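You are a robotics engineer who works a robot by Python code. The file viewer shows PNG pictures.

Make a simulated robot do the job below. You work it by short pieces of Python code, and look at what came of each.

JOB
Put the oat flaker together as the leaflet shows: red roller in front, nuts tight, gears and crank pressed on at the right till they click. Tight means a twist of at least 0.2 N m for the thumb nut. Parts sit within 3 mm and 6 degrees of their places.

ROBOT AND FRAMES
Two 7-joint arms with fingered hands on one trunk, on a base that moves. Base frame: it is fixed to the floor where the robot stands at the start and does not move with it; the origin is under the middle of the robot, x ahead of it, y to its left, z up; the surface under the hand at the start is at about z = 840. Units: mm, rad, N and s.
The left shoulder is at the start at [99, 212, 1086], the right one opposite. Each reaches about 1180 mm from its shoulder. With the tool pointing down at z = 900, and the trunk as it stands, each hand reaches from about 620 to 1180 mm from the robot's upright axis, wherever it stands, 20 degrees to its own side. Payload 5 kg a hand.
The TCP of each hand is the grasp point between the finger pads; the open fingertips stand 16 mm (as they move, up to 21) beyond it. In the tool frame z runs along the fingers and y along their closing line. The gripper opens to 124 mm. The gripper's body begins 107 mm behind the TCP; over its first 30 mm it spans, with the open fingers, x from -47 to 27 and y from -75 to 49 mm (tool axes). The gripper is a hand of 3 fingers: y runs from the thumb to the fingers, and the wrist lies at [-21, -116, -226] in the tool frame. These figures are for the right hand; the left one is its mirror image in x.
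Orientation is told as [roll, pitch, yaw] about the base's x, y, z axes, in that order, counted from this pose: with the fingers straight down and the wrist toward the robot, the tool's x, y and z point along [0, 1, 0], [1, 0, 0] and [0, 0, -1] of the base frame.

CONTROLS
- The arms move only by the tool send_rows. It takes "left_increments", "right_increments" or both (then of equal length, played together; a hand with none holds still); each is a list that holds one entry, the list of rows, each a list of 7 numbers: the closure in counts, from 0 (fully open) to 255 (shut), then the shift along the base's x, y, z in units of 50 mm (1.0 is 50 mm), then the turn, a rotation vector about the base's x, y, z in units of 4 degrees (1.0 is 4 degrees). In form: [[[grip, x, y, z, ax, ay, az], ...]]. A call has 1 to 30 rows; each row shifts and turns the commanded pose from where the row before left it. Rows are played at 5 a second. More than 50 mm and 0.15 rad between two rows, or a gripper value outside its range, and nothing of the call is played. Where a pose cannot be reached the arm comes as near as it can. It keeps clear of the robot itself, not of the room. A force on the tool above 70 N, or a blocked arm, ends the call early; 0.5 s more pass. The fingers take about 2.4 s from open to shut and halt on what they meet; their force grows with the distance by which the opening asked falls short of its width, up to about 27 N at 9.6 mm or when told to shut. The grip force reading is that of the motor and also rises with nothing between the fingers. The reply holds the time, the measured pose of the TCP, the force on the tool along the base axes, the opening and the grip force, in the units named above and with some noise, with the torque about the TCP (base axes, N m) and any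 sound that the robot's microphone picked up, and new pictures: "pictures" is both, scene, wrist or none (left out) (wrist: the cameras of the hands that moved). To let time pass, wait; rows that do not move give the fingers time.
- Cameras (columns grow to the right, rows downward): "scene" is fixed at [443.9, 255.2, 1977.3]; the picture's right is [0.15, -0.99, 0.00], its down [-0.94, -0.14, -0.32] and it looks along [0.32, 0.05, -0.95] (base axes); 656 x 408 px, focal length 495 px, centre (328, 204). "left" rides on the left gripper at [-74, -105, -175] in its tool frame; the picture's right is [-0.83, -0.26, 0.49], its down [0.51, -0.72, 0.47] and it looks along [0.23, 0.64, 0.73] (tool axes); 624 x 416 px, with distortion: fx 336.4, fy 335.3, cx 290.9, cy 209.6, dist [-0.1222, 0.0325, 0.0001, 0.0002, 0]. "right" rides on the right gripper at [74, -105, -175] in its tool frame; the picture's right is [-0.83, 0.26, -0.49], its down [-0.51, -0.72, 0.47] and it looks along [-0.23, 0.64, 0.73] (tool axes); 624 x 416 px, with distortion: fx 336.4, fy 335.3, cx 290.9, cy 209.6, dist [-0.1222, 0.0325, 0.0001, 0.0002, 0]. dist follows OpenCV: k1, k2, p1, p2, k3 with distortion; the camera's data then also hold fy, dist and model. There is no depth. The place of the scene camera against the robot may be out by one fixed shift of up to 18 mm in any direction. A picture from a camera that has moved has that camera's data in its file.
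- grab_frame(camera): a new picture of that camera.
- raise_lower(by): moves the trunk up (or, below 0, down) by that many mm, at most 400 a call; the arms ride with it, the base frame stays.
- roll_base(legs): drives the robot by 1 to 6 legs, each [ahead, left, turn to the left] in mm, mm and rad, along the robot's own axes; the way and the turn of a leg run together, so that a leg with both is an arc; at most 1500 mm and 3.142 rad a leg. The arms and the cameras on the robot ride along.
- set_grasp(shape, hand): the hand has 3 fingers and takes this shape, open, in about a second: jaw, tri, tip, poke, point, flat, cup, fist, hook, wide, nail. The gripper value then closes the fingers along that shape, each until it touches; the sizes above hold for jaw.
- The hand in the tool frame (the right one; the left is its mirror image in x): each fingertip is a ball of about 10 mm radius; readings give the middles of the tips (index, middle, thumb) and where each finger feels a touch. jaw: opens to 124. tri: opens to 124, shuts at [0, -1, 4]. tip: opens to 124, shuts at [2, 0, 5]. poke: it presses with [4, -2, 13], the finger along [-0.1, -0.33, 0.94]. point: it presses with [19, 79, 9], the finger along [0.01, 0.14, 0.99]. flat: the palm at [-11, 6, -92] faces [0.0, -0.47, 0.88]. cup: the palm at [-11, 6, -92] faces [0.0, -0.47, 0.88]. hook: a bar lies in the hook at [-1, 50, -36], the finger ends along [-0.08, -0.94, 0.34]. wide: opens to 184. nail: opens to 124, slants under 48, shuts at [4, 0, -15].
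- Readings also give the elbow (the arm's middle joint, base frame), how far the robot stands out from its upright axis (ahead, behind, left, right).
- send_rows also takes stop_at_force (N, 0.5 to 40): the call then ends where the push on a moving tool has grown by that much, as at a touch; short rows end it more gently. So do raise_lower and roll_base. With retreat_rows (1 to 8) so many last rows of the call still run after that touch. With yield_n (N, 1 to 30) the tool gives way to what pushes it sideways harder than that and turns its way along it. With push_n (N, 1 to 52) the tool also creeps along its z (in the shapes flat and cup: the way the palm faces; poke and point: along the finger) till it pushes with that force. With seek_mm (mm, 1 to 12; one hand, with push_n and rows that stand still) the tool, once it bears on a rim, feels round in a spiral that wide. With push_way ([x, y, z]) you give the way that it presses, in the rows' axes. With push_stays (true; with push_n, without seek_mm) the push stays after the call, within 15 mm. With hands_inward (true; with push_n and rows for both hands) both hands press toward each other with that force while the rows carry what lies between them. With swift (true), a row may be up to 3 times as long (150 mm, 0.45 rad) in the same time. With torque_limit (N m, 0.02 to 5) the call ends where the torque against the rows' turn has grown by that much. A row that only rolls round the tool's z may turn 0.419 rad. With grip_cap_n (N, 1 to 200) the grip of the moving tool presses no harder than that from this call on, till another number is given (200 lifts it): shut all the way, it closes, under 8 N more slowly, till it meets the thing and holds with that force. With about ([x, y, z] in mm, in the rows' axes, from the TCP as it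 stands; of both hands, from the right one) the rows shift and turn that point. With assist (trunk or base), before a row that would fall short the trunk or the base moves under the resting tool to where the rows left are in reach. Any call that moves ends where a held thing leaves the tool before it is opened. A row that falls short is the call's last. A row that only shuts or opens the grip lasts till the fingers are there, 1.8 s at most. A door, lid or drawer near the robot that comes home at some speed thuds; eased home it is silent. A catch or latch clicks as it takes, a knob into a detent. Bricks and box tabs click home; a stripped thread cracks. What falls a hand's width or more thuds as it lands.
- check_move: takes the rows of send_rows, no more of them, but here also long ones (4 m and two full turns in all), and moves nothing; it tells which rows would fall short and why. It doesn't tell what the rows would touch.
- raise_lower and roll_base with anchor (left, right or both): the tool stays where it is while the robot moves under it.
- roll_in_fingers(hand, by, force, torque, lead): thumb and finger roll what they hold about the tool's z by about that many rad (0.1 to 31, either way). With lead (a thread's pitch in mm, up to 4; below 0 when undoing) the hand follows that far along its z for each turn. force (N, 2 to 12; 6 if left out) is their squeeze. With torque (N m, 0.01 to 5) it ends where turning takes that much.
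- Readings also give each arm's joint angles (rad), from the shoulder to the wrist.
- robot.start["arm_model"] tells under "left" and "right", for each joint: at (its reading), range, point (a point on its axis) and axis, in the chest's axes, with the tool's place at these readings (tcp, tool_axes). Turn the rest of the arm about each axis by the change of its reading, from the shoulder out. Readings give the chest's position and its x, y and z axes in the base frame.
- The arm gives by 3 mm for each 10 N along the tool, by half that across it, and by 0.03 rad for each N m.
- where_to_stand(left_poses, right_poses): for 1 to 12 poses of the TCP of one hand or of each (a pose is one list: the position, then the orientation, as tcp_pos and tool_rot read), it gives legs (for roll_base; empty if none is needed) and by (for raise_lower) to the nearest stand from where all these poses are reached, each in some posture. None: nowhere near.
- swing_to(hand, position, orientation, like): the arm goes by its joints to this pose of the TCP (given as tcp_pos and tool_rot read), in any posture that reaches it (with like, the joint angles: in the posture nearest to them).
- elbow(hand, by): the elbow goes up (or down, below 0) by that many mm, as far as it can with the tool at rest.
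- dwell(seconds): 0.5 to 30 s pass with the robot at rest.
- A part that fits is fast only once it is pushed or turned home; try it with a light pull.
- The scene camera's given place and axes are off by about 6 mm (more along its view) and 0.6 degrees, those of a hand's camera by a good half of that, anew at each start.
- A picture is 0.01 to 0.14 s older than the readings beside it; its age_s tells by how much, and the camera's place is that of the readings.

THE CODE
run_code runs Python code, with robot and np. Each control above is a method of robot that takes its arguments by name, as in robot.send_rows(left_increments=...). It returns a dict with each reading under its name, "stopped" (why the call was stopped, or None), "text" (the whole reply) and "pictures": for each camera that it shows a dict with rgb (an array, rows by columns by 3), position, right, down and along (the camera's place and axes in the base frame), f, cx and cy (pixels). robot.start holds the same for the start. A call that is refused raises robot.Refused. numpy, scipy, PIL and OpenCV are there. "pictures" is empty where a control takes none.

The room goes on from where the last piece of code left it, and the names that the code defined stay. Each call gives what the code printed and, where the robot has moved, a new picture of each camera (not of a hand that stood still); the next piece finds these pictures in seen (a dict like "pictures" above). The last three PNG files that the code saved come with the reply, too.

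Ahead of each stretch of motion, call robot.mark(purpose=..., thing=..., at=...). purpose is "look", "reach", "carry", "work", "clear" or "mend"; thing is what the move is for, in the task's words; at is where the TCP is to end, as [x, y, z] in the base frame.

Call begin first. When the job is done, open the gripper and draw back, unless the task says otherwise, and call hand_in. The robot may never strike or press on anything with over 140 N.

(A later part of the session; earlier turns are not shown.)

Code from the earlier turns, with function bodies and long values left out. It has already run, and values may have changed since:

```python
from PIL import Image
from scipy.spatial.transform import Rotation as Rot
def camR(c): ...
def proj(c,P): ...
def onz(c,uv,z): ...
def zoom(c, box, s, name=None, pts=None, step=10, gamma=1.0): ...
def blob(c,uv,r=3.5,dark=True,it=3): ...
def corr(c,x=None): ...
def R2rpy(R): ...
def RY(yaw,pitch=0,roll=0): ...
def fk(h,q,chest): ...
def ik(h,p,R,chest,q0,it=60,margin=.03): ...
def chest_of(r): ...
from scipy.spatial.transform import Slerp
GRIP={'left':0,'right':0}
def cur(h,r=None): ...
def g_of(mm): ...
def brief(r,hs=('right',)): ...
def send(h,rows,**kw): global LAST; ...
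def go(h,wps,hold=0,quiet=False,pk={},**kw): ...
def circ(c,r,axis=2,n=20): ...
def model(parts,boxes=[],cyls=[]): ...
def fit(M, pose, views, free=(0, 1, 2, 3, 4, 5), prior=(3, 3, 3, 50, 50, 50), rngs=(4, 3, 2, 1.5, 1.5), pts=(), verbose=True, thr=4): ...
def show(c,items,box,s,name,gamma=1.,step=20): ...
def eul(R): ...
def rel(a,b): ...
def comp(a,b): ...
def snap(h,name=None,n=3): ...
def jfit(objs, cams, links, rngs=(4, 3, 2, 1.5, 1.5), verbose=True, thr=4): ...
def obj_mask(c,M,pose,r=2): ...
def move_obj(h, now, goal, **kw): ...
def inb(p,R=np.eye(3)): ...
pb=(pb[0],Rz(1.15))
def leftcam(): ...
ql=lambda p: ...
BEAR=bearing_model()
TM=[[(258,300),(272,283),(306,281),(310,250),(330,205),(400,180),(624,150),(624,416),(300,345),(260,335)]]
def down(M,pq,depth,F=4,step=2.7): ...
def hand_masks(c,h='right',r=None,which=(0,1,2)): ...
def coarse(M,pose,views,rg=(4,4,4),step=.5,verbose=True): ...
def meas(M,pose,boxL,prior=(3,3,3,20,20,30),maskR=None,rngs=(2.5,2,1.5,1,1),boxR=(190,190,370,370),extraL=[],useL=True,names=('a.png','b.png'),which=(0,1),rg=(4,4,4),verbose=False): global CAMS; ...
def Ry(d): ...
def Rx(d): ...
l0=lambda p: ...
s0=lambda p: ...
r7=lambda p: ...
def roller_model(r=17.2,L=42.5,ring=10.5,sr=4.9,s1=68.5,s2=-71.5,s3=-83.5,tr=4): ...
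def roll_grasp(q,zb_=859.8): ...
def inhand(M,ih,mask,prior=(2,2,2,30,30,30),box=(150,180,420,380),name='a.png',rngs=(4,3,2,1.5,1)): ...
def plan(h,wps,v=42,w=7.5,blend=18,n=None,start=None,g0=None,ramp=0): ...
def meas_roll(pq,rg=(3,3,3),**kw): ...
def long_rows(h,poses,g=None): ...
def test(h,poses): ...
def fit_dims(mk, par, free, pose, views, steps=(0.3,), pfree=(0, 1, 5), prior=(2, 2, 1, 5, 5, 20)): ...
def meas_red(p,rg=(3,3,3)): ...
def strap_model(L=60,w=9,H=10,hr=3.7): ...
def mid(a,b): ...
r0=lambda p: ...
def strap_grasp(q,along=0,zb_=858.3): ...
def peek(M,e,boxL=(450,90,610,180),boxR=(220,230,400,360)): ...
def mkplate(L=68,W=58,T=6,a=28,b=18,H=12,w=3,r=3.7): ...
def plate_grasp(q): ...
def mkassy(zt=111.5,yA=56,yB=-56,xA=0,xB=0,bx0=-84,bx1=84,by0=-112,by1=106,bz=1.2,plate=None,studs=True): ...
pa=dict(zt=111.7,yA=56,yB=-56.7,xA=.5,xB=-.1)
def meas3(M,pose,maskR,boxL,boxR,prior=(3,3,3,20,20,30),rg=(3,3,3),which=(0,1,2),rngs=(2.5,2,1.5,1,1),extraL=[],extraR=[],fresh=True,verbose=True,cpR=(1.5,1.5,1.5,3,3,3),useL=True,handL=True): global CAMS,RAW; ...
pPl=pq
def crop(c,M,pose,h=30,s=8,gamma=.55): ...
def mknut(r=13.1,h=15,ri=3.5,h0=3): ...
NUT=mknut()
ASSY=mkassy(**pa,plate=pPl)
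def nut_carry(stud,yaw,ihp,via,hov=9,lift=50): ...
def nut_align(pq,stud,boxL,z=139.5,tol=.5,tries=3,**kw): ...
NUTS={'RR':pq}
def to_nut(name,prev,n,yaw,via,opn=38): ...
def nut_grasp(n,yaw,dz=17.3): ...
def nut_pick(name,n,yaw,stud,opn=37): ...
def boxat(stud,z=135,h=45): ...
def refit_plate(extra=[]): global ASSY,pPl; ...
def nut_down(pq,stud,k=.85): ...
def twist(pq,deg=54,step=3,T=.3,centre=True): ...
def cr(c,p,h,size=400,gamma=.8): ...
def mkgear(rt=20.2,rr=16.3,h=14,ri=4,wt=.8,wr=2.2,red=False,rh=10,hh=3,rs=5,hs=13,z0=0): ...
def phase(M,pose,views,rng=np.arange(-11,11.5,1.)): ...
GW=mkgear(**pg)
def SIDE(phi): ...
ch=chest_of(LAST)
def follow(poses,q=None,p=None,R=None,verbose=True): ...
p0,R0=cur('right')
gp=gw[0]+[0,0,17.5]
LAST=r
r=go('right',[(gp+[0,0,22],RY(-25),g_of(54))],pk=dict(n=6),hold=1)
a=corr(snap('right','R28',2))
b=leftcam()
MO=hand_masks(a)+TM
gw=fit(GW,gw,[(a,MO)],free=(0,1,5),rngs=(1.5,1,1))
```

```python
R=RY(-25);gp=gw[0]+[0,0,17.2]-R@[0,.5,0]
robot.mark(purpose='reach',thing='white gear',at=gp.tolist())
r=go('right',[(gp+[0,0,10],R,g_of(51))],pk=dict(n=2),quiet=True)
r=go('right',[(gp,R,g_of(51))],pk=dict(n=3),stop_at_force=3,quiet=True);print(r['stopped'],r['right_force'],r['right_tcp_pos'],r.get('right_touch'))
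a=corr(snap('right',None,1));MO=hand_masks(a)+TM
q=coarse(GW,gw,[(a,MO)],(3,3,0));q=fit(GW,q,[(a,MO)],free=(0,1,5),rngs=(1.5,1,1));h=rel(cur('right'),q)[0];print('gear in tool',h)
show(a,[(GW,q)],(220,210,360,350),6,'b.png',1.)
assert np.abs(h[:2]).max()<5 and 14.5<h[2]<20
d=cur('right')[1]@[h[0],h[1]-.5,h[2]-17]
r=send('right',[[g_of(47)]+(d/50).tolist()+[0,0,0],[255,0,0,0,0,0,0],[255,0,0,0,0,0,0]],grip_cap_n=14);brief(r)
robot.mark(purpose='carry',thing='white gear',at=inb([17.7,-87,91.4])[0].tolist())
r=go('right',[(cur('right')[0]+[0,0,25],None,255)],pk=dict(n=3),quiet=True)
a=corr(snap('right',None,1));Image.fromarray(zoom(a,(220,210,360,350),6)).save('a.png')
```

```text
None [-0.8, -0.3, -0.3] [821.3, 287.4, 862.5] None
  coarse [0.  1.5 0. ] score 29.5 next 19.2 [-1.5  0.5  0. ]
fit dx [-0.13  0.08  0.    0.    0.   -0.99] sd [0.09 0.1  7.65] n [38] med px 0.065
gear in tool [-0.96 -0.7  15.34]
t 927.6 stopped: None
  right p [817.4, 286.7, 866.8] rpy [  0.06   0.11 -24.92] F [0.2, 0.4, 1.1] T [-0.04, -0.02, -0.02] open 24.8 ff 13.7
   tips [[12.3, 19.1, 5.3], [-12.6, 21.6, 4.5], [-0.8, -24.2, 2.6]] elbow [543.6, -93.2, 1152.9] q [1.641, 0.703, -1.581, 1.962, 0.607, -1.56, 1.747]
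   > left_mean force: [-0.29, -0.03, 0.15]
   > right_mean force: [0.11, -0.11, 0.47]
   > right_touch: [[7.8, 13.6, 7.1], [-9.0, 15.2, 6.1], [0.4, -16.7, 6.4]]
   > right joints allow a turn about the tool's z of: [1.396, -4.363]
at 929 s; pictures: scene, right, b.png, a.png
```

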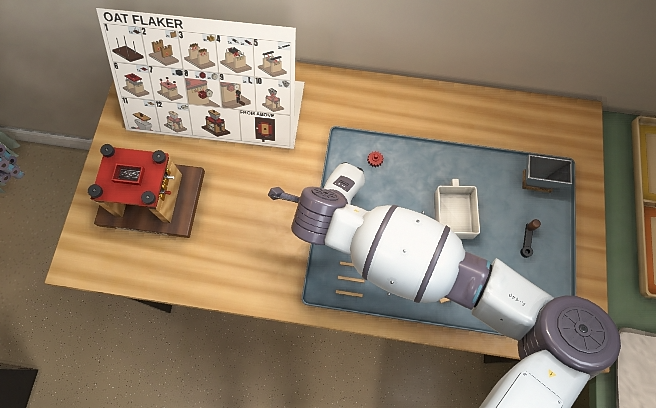

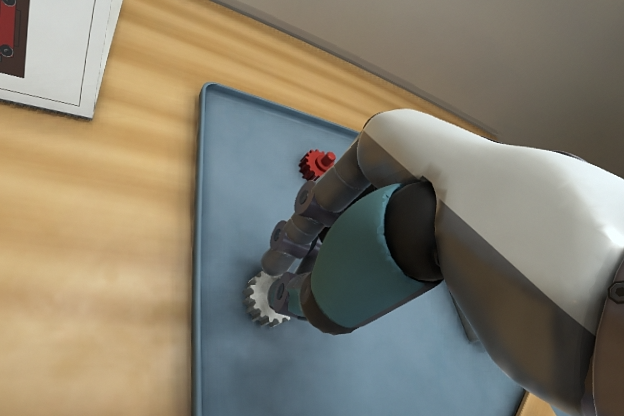

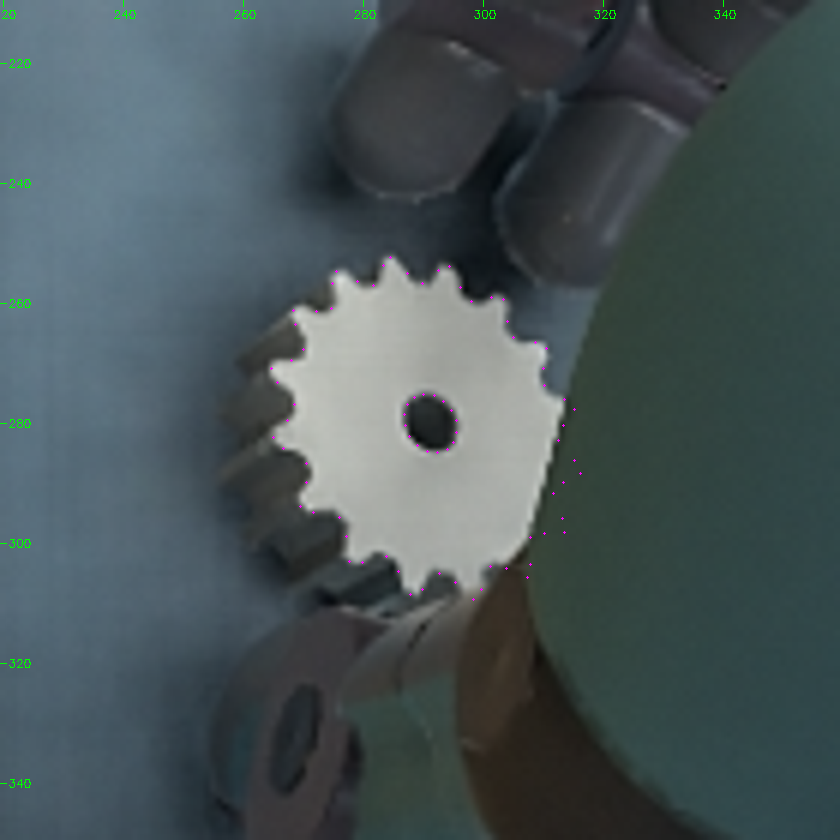

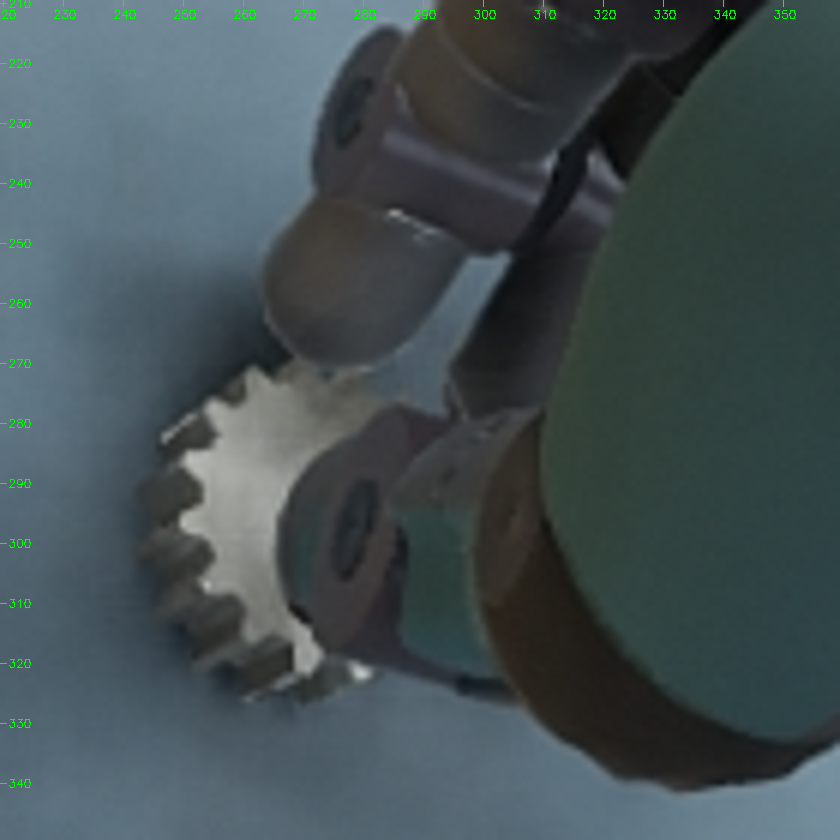

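```python
robot.mark(purpose='mend',thing='white gear',at=(gw[0]+[0,0,15.5]).tolist())
r=send('right',[[g_of(52),0,0,0,0,0,0]]);print(r['right_opening'],r['right_tcp_pos'])
a=corr(snap('right',None,1));MO=hand_masks(a)+TM
q=coarse(GW,gw,[(a,MO)],(4,4,0));q=phase(GW,q,[(a,MO)]);q=fit(GW,q,[(a,MO)],free=(0,1,5),rngs=(1.5,1,1));print(q[0],eul(q[1]))
show(a,[(GW,q)],(220,210,360,350),6,'a.png',1.)
```

```text
49.4 [818.2, 287.3, 886.7]
  coarse [-4.  -1.5  0. ] score 10.5 next 9.9 [-2.5 -0.5  0. ]
  phase 11.0 10.6 min 2.8
fit dx [ -0.47   0.26   0.     0.     0.   -57.37] sd [ 0.31  0.31 23.19] n [16] med px 0.26
[815.89 284.03 847.16] [ 0.    0.   15.86]
at 931 s; pictures: scene, right, a.png
```

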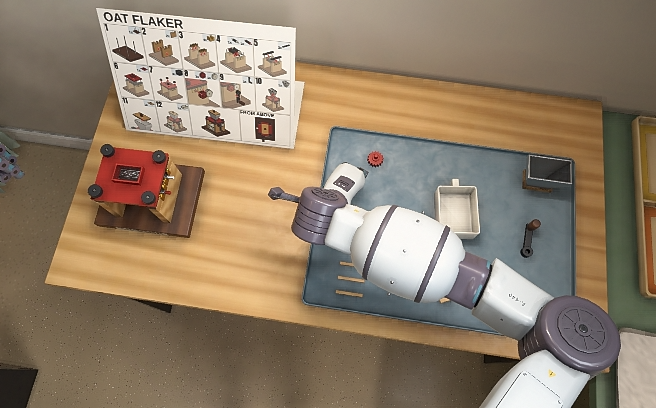

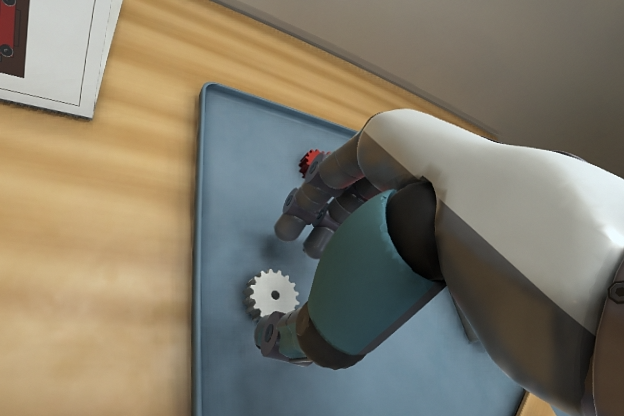

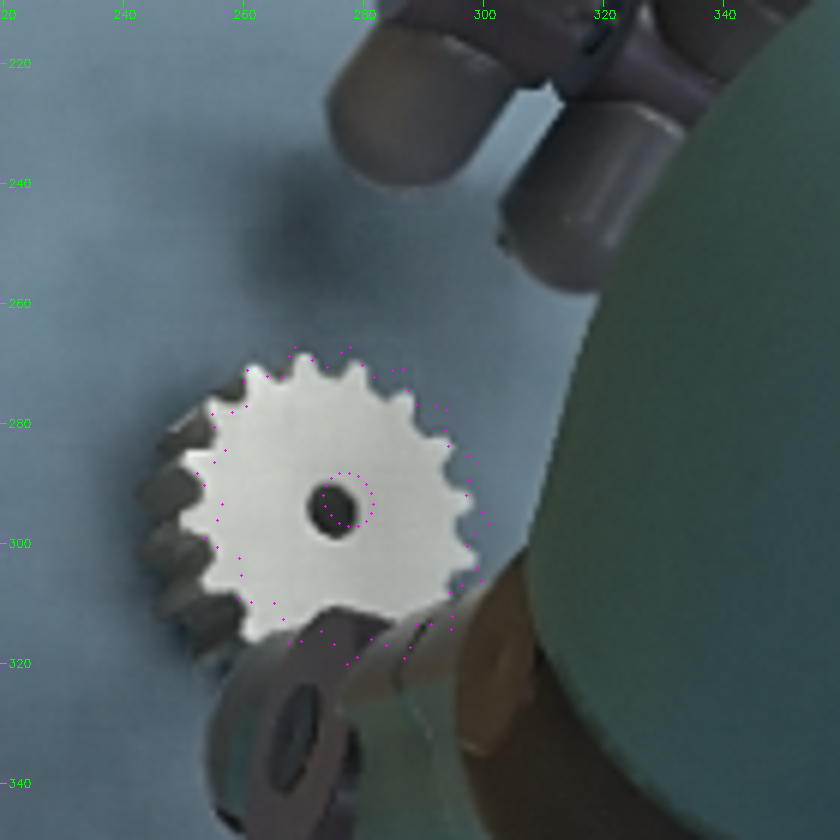

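```python
def gear_loc(a,g,M=None,ms=None,r=5):
    ms=hand_masks(a)+TM if ms is None else ms
    u=blob(a,proj(a,(g[0]+[0,0,14])[None])[0],r=r+2,it=5);u=blob(a,u,r=r+1)
    q=(onz(a,u,g[0][2]+14)-[0,0,14],g[1]);q=phase(GW,q,[(a,ms)]);return fit(GW,q,[(a,ms)],free=(0,1,2,5),prior=(1,1,1.5,1,1,100),rngs=(1.5,1,1))
gw=gear_loc(a,(onz(a,(274.8,294.5),861.2)-[0,0,14],gw[1]));print(gw[0])
R=RY(-25);gp=np.r_[gw[0][:2],862.3]-R@[0,-.3,0]
r=go('right',[(gp+[0,0,8],R,g_of(51))],pk=dict(n=2),quiet=True)
r=go('right',[(gp-[0,0,2.5],R,g_of(51))],pk=dict(n=5),stop_at_force=3,quiet=True);print(r['stopped'],r['right_force'],r['right_tcp_pos'],r.get('right_touch'))
a=corr(snap('right',None,1));q=gear_loc(a,gw);h=rel(cur('right'),q)[0];print('gear in tool',h)
show(a,[(GW,q)],(220,210,360,350),6,'a.png',1.)
```

```text
phase -2.0 30.8 min 2.9
fit dx [-0.03  0.25  0.36  0.    0.   -3.12] sd [0.34 0.47 0.91 7.51] n [32] med px 0.07
[814.41 286.52 847.56]
None [0.0, 0.6, 2.4] [816.3, 286.9, 860.8] [[18.2, 35.8, 15.8], None, [4.8, -42.0, 15.8]]
  phase 0.0 26.9 min 3.4
fit dx [ 0.19 -0.14 -0.23  0.    0.   -1.61] sd [0.36 0.5  0.82 7.8 ] n [39] med px 0.095
gear in tool [-1.48 -0.95 13.47]
at 936 s; pictures: scene, right, a.png
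```

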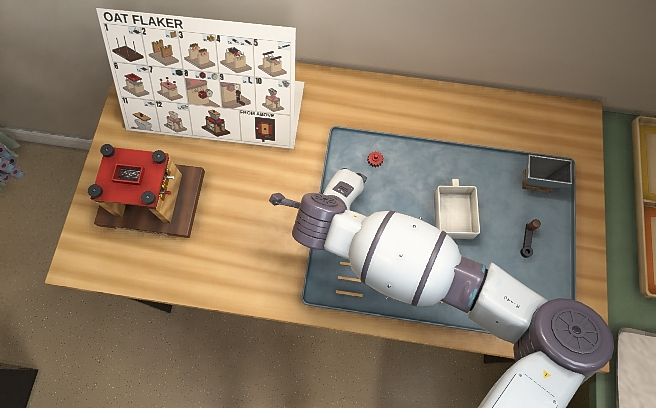

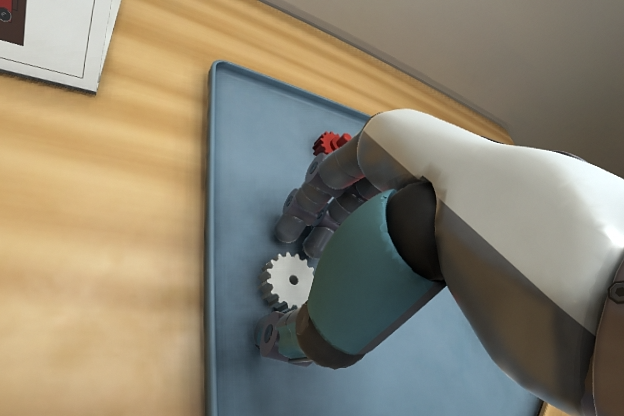

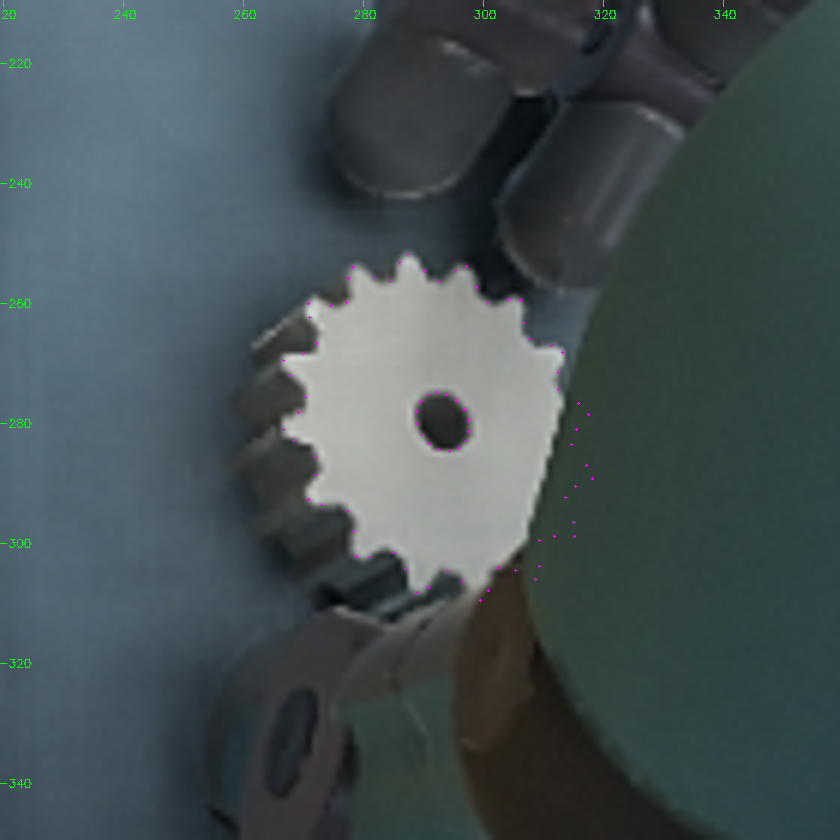

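```python
d=cur('right')[1]@[h[0]*.8,(h[1]+.3)*.8,0]
r=send('right',[[g_of(47)]+(d/50).tolist()+[0,0,0],[255,0,0,0,0,0,0],[255,0,0,0,0,0,0]],grip_cap_n=12);brief(r)
robot.mark(purpose='carry',thing='white gear',at=inb([17.7,-87,91.4])[0].tolist())
r=go('right',[(cur('right')[0]+[0,0,25],None,255)],pk=dict(n=3),quiet=True);print(r['right_opening'],r.get('right_touch'))
a=corr(snap('right',None,1));Image.fromarray(zoom(a,(220,210,360,350),6)).save('a.png')
```

```text
t 939.5 stopped: None
  right p [814.8, 286.2, 861.0] rpy [  0.17   0.11 -24.92] F [-0.4, 0.3, 0.4] T [0.03, 0.0, 0.01] open 34.3 ff 11.9
   tips [[12.4, 25.2, 3.6], [-13.0, 25.4, 4.7], [1.1, -21.5, 1.5]] elbow [537.9, -93.8, 1149.8] q [1.632, 0.705, -1.583, 1.967, 0.597, -1.56, 1.752]
   > left_mean force: [0.01, 0.21, -0.17]
   > right_mean force: [0.44, -0.03, 1.3]
   > right_touch: [[7.0, 18.4, 3.5], [-8.2, 20.0, 3.8], [1.4, -11.9, 1.8]]
   > right joints allow a turn about the tool's z of: [1.396, -4.363]
29.8 [[7.8, 17.7, 4.9], [-8.3, 18.4, 5.0], [1.2, -12.9, 2.5]]
at 941 s; pictures: scene, right, a.png
```

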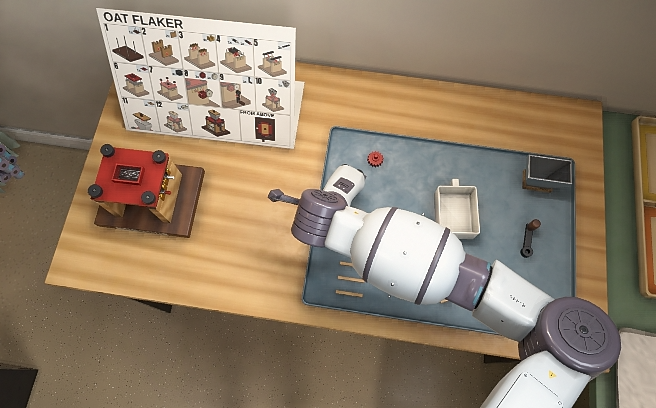

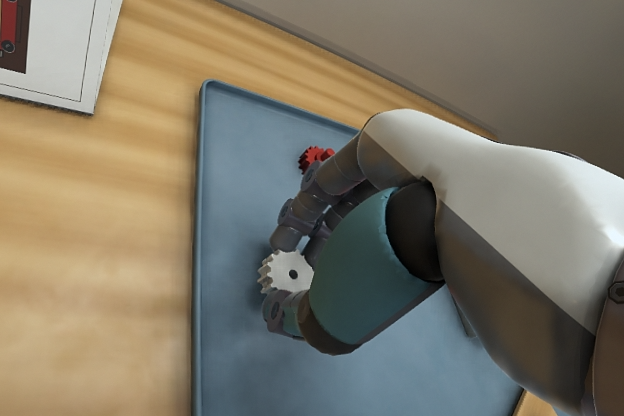

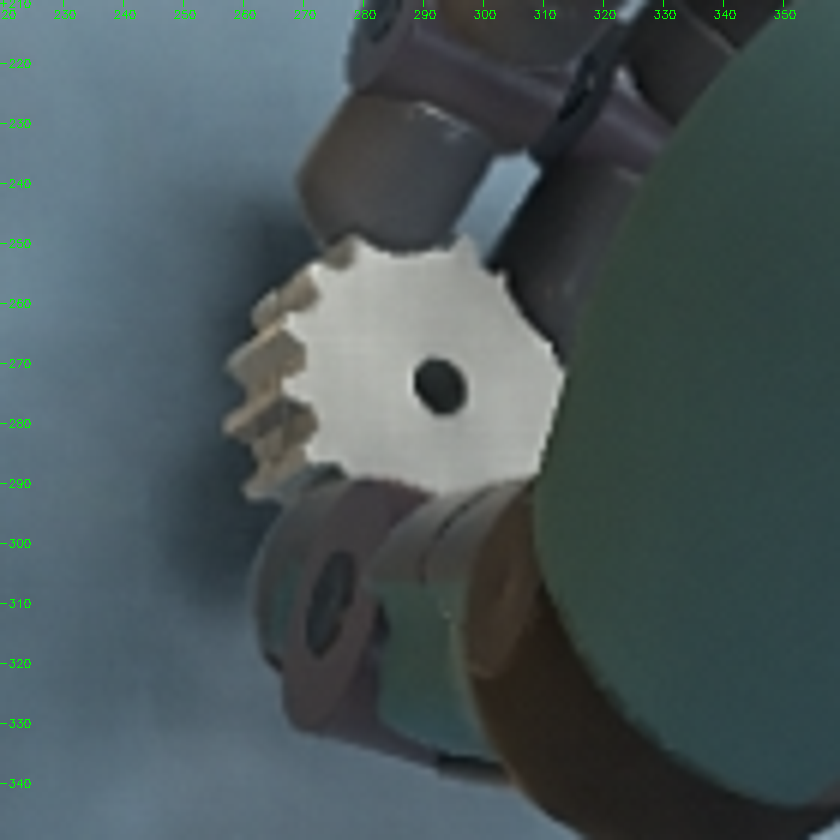

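```python
MG=[np.array([(272,247),(268,238),(282,205),(460,190),(460,290),(365,355),(335,365),(300,358),(262,347),(259,305),(268,290),(283,286),(306,287),(310,270),(301,256),(296,253),(282,254)],np.float32)]
def withV(M):
    return dict(P=np.r_[M['P'],M['V'][0]],T=np.r_[M['T'],M['V'][1]],boxes=M['boxes'],cyls=M['cyls'],V=M['V'])
GWv=withV(GW)
q=(cur('right')[0]-[0,0,13.6],q[1])
u=blob(a,(292.8,273.8),r=6);q=(onz(a,u,q[0][2]+14)-[0,0,14],q[1]);q=phase(GW,q,[(a,MG)])
q=fit(GWv,q,[(a,MG)],prior=(1.5,1.5,1,50,50,100),rngs=(1.5,1.2,1,1));print(rel(cur('right'),q)[0],eul(q[1]))
show(a,[(GWv,q)],(240,230,330,310),10,'a.png',1.)
ihG=rel(cur('right'),q)
```

```text
phase -3.0 14.7 min 1.7
fit dx [  0.52   0.27   0.01  18.42 -31.83  10.01] sd [ 0.51  0.6   0.79 18.04 20.84 12.75] n [50] med px 0.165
[ 0.38  3.06 13.59] [ 0.95 -1.88  3.43]
at 941 s; pictures: a.png
```

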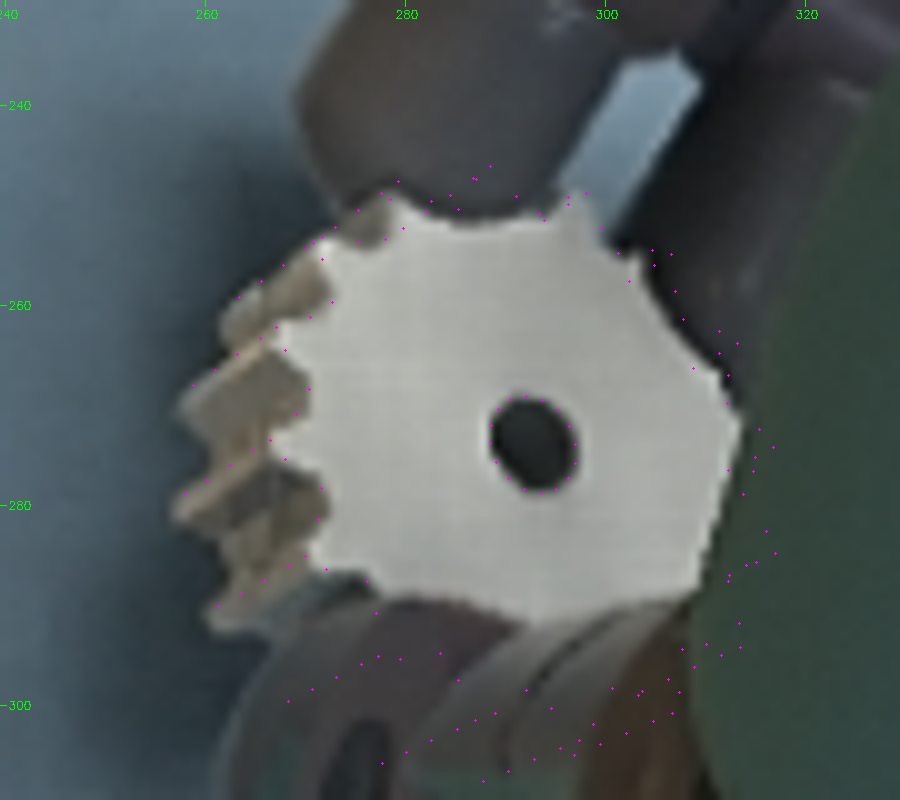

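```python
print(BEAR['boxes'])
INH=(ihG[0],ihG[1])
R=SIDE(45)
tp=inb([17.7,-82-50,91.4])[0]-R@ihG[0];print(tp)
p0,R0=cur('right')
sl=Slerp([0,1],Rot.from_matrix([R0,R]))
r=go('right',[(p0+[0,25,45],sl(.12).as_matrix(),255),(tp+[5,-70,12],sl(.9).as_matrix()),(tp,R)],pk=dict(v=40,blend=20,ramp=2),hold=1)
a=corr(snap('right','R29',2))
```

```text
[((-13.3, -12.5, 0), (13.3, 12.5, 7)), ((-13.3, -12.5, 0), (-5.4, 12.5, 16)), ((-13.3, -12.5, 0), (-7.6, 12.5, 20)), ((-16.4, 9.5, 0), (-7.6, 12.5, 20)), ((-16.4, -12.5, 0), (-7.6, -9.5, 20)), ((5.4, -12.5, 0), (13.3, 12.5, 16)), ((7.6, -12.5, 0), (13.3, 12.5, 20)), ((7.6, 9.5, 0), (16.4, 12.5, 20)), ((7.6, -12.5, 0), (16.4, -9.5, 20))]
[788.89 583.75 958.37]
t 947.0 stopped: None
  right p [788.3, 583.0, 959.0] rpy [89.84 45.15  1.15] F [0.1, 1.3, 0.1] T [-0.01, -0.01, 0.0] open 29.2 ff 11.6
   tips [[12.9, 23.1, 5.7], [-12.1, 25.3, 5.4], [0.2, -21.2, 2.4]] elbow [479.0, -27.7, 977.7] q [1.157, 0.536, -1.115, 1.885, 0.876, -0.604, 2.276]
   > right_touch: [[7.6, 18.2, 5.0], [-8.2, 19.0, 4.9], [1.4, -13.1, 3.9]]
   > right joints allow a turn about the tool's z of: [2.443, -6.283]
at 948 s; pictures: scene, right
```

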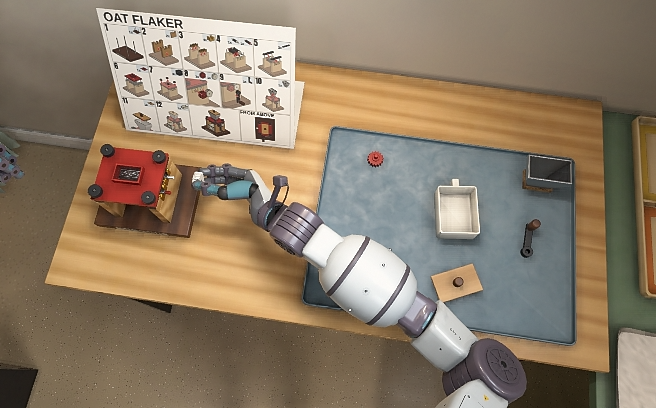

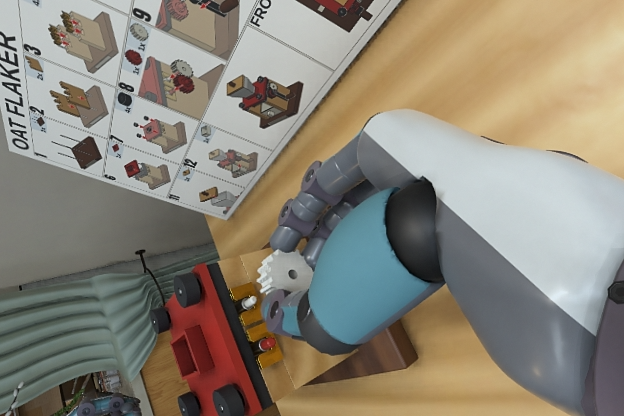

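```python
def mkside(A):
    parts=[(A['P'],A['T'])];B=list(A['boxes']);C=[c for c in A['cyls'] if c[2]!=2]
    for n in NUTS.values():
        q=rel(pb,n)[0];parts.append((NUT['P']+q,NUT['T']));C.append((q,13.1,2,3,15))
    for x in (-18,18):
        B.append(((x-16.4,-69.3,79.4),(x+16.4,-66,86.4)))
    return model(parts,boxes=B,cyls=C)
ASSY=mkside(mkassy(**pa,plate=pPl,studs=False))
def mktip(r=3.8,l=12): return model([circ(np.array([0,-l,0.]),r-.3,1,16),circ(np.array([0,0,0.]),5,1,16)],cyls=[(np.zeros(3),r,1,-l+.5,0)])
TIP=mktip()
TP={'w':inb([17.7,-70,91.4]),'r':inb([-18,-70,91.4])}
gq=comp(cur('right'),ihG)
mk=MG+hand_masks(a)+[obj_mask(a,GWv,gq,3)]
O,C=jfit([(ASSY,pb,[0]*6)],[(a,[1.5,1.5,1.5,3,3,3])],[(0,0,mk)],rngs=(4,3,2,1.5,1))
ac=C[0]
show(ac,[(ASSY,pb),(TIP,TP['w']),(TIP,TP['r']),(GWv,gq)],(150,230,330,416),5,'a.png',.8)
show(ac,[(TIP,TP['w']),(TIP,TP['r'])],(225,280,295,370),11,'b.png',.9)
```

```text
cam [-2.5   0.6   0.56  2.12  3.05  0.5 ] sd [0.44 0.61 0.6  1.92 1.52 1.47]
  n [610] med px 0.23
at 948 s; pictures: a.png, b.png
```

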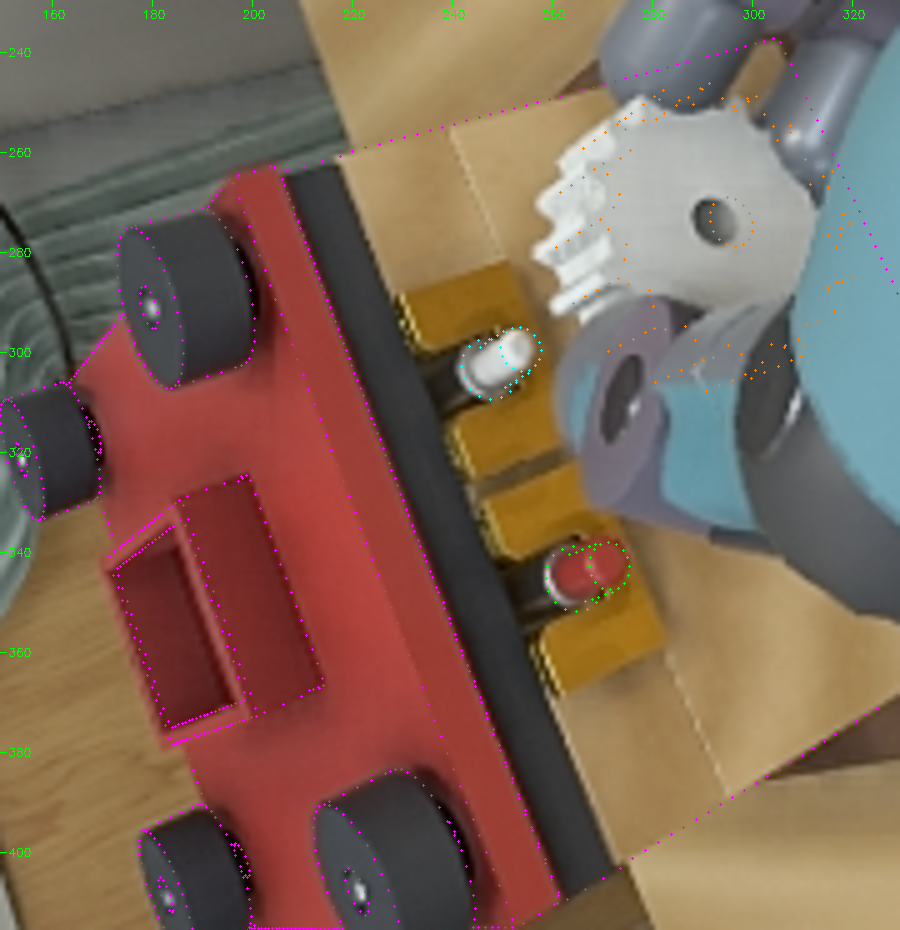

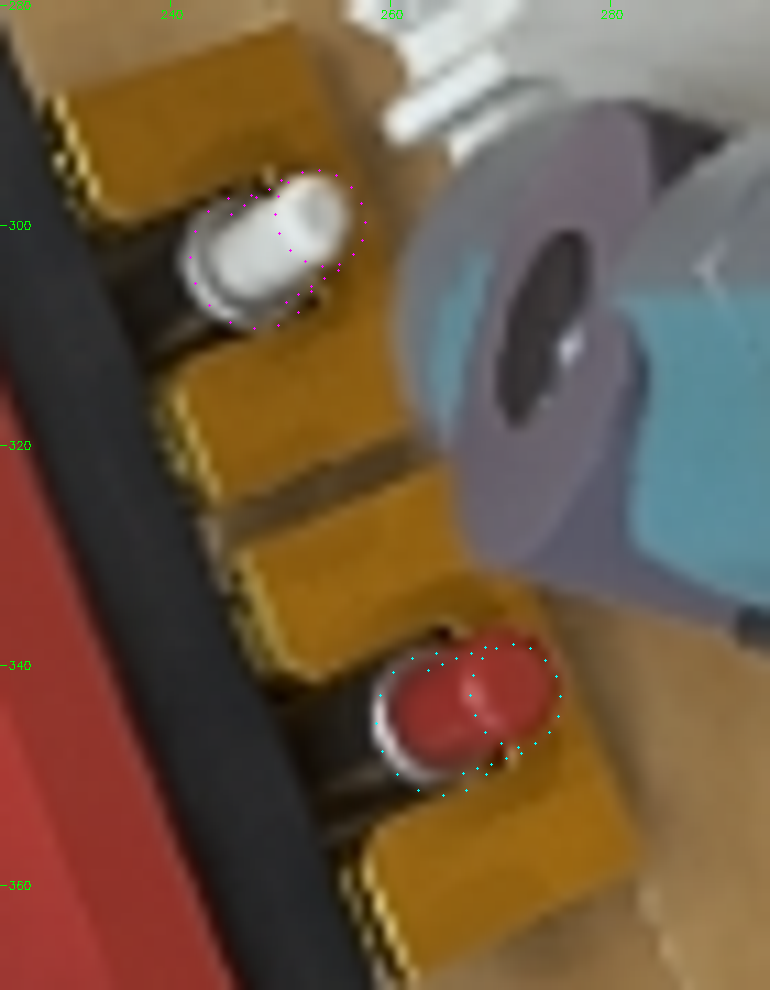

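```python
def mktip(r=3.8,l=12): return model([circ(np.array([0,-l,0.]),r-.35,1,16),circ(np.array([0,0,0.]),5,1,16),circ(np.array([0,0,0.]),r,1,16)],cyls=[(np.zeros(3),r,1,-l+.5,0)])
TIPS={'w':mktip(3.0),'r':mktip(4.0)}
for k in 'wr':
    TP[k]=fit(TIPS[k],TP[k],[(ac,[])],free=(0,1,2),prior=(1,1.5,.25,1,1,1),rngs=(1.5,1.2,1,1));print(k,rel(pb,TP[k])[0])
show(ac,[(TIPS['w'],TP['w']),(TIPS['r'],TP['r'])],(225,280,295,370),11,'b.png',.9)
def campose(c): return c['position'],camR(c).T
def meas_side(M,ih,mask,name='a.png',box=(200,220,350,390),prior=(1,1,.7,25,25,60),extra=[],fresh=True,tips='wr',rngs=(2,1.5,1,1),rg=None):
    global AC,ARAW
    if fresh: ARAW=corr(snap('right',None,2))
    a=ARAW;T=cur('right');q=comp(T,ih)
    # the held thing against the hand's own camera, with the priors in tool axes
    cT=dict(a);cT['position']=T[1].T@(a['position']-T[0])
    for k in ('right','down','along'): cT[k]=T[1].T@a[k]
    if rg: ih=coarse(M,ih,[(cT,mask)],rg,verbose=False)
    ih=fit(M,ih,[(cT,mask)],prior=prior,rngs=rngs,verbose=False);q=comp(T,ih)
    mk=mask+hand_masks(a)+[obj_mask(a,M,q,3)]+HANDR_
    objs=[(ASSY,pb,[0]*6)]+[(TIPS[k],TP[k],[0]*6) for k in tips]+[(m,p,[0]*6) for m,p in extra]
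    O,C=jfit(objs,[(a,[2,2,2,3,3,3])],[(i,0,mk+([obj_mask(a,m,p,3) for m,p in extra] if i==0 else [])) for i in range(len(objs))],rngs=(4,3,2,1.5,1),verbose=False)
    AC=C[0];q=comp(campose(AC),rel(campose(a),q));qb=rel(pb,q);ax=qb[1][:,2]
    print('in hand',ih[0],'| in base',qb[0],'axis tilt x,z (deg)',np.degrees(-ax[[0,2]]).round(2))
    show(AC,[(M,q)]+[(o[0],o[1]) for o in objs],box,900/(box[2]-box[0]),name,.8)
    return q,ih
HANDR_=[np.array([(272,247),(282,205),(320,160),(372,108),(420,108),(624,170),(624,416),(540,416),(440,300),(365,357),(335,365),(300,358),(306,287),(310,270)],np.float32)]
gq,ihG=meas_side(GWv,ihG,MG)
```

```text
fit dx [0.35 1.02 0.01 0.   0.   0.  ] sd [0.13 0.57 0.25] n [45] med px 0.28
w [ 18.07 -68.99  91.41]
fit dx [0.44 0.19 0.01 0.   0.   0.  ] sd [0.14 0.53 0.24] n [46] med px 0.21
r [-17.56 -69.82  91.41]
in hand [ 0.61  3.04 13.78] | in base [  18.02 -130.96   93.27] axis tilt x,z (deg) [ 1.97 -0.09]
at 950 s; pictures: b.png, a.png
```

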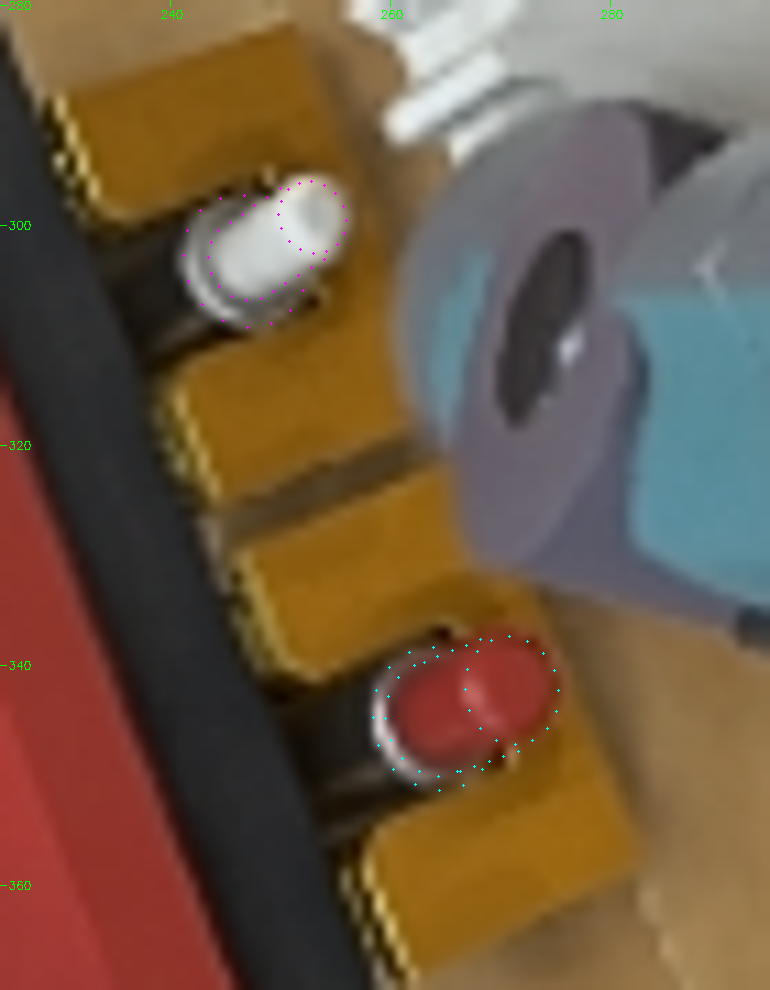

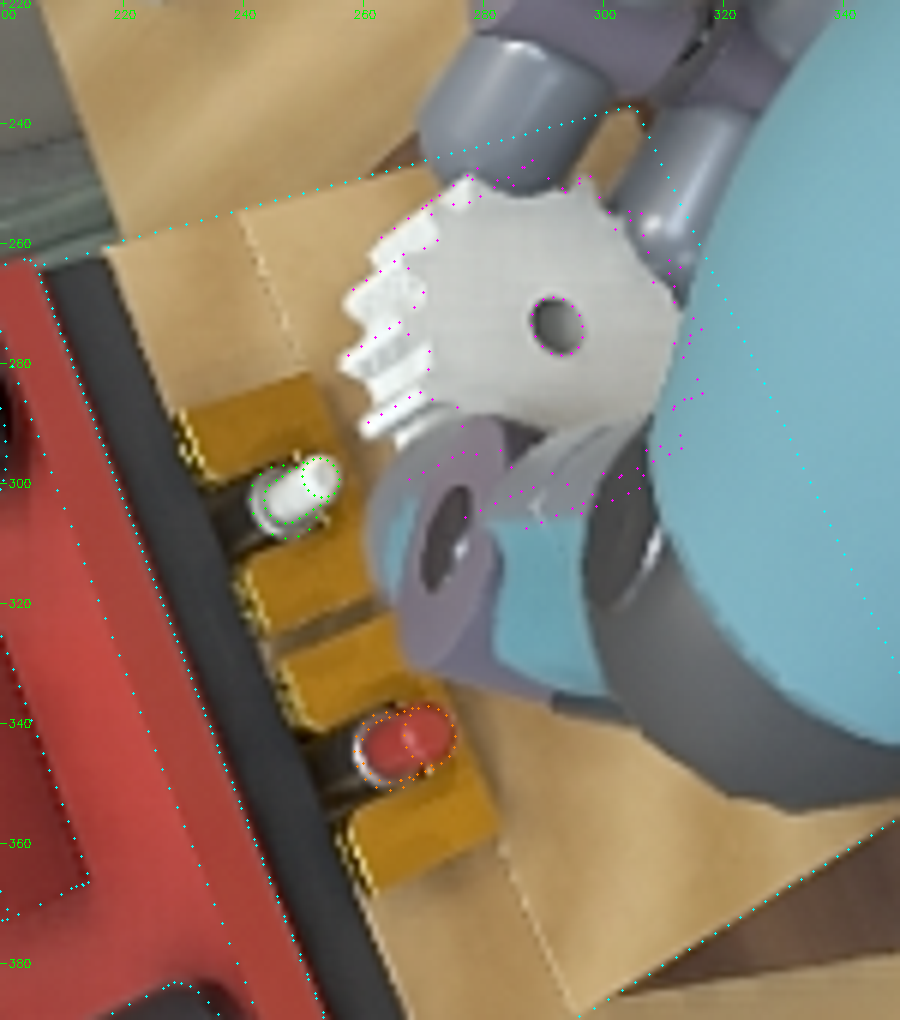

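```python
def side_goal(q,tgt,k=1.):
    # pose with the thing's axis on the shaft's line (turned by the share k) and its origin at tgt (base frame)
    ax=q[1][:,2];want=-pb[1][:,1];rv=np.cross(ax,want)
    return inb(tgt)[0],Rot.from_rotvec(rv*k).as_matrix()@q[1]
tw=rel(pb,TP['w'])[0]
g=side_goal(gq,[tw[0],-86,tw[2]],.6)
r=go('right',[move_obj('right',gq,g)],pk=dict(n=4,ramp=1),hold=1)
gq,ihG=meas_side(GWv,ihG,MG,tips='r')
```

```text
t 953.6 stopped: None
  right p [787.0, 628.6, 956.9] rpy [89.78 44.98  2.18] F [1.1, 0.4, -0.5] T [0.0, 0.01, 0.03] open 29.4 ff 12.3
   tips [[12.9, 23.1, 5.7], [-12.2, 24.4, 4.8], [3.3, -21.2, 2.8]] elbow [494.1, 9.5, 967.8] q [1.164, 0.45, -1.129, 1.838, 0.836, -0.623, 2.288]
   > right_touch: [[8.0, 18.0, 4.9], [-7.6, 19.4, 4.7], [1.8, -13.1, 2.8]]
   > right joints allow a turn about the tool's z of: [2.443, -6.283]
in hand [ 0.49  3.14 13.88] | in base [ 17.27 -86.12  91.31] axis tilt x,z (deg) [ 0.68 -1.17]
at 954 s; pictures: scene, right, a.png
```

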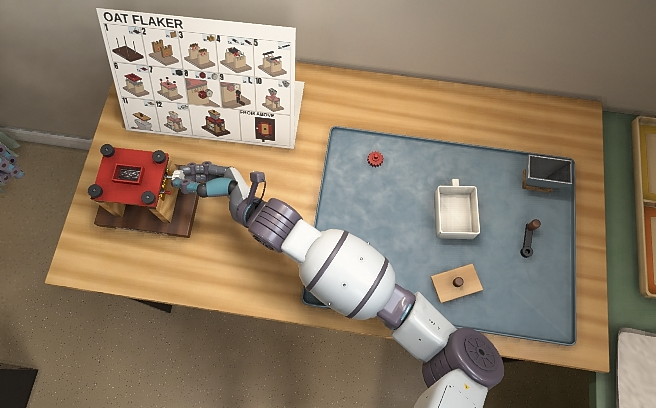

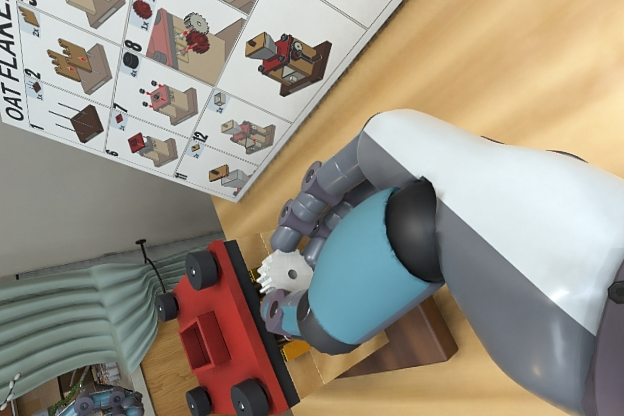

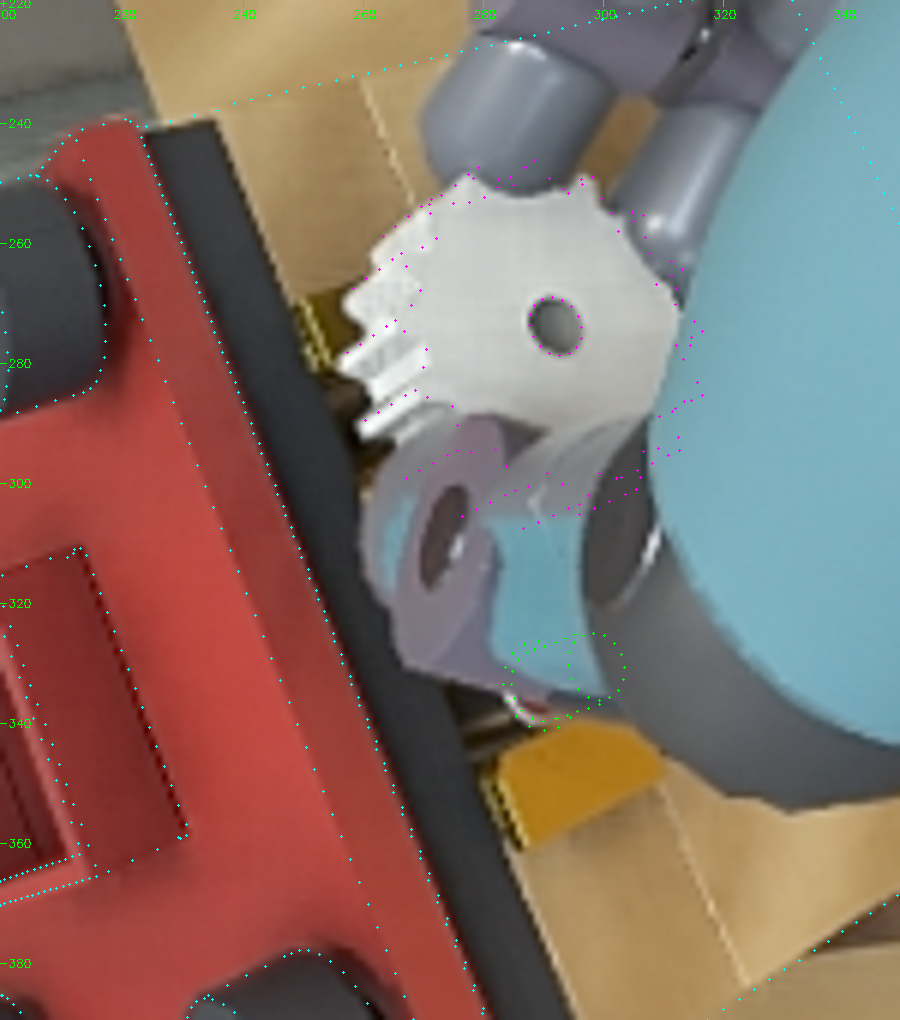

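```python
def adv(d,step=1.5,F=4,pre=None,g=255,**kw):
    v=pb[1][:,1];k=int(np.ceil(abs(d)/step));rows=([[g]+(pb[1]@np.array(pre,float)/50).tolist()+[0,0,0]] if pre is not None else [])+[[g]+(v*d/k/50).tolist()+[0,0,0]]*k
    r=send('right',rows,stop_at_force=F,**kw);brief(r);return r
def base_moved():
    b=leftcam();q=fit(ASSY,pb,[(b,hand_masks(b))],free=(0,1,5),prior=(3,3,1,1,1,20),verbose=False);d=rel(pb,q);print('flaker moved',d[0],eul(d[1]));return q
base_moved()
qb=rel(pb,gq)[0]
r=adv(16,pre=[tw[0]-qb[0],1,tw[2]-qb[2]])
gq,ihG=meas_side(GWv,ihG,MG,tips='',prior=(1,1,1,60,60,60))
```

```text
flaker moved [-1.02  0.65  0.  ] [0.   0.   0.14]
t 958.9 stopped: stopped in row 6 (right hand): the force on the tool changed by as much as was asked; the commanded pose now lies on the row's line, as far along as the tool got
  right p [787.7, 632.7, 957.0] rpy [89.78 44.98  2.18] F [-0.5, -1.5, -0.3] T [-0.02, -0.01, -0.04] open 29.9 ff 12.1
   tips [[12.9, 23.1, 5.7], [-12.2, 24.4, 4.8], [1.4, -20.3, 2.0]] elbow [497.0, 12.6, 968.6] q [1.171, 0.443, -1.138, 1.831, 0.827, -0.62, 2.299]
   > right_touch: [[8.5, 17.9, 4.7], [-7.7, 18.3, 3.9], [1.3, -12.1, 1.8]]
   > right joints allow a turn about the tool's z of: [2.443, -6.283]
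   > stopped in row 6 (right hand): the force on the tool changed by as much as was asked; the commanded pose now lies on the row's line, as far along as the tool got
in hand [ 0.    3.47 13.81] | in base [ 18.21 -82.4   90.35] axis tilt x,z (deg) [-0.09  0.47]
at 960 s; pictures: scene, right, a.png
```

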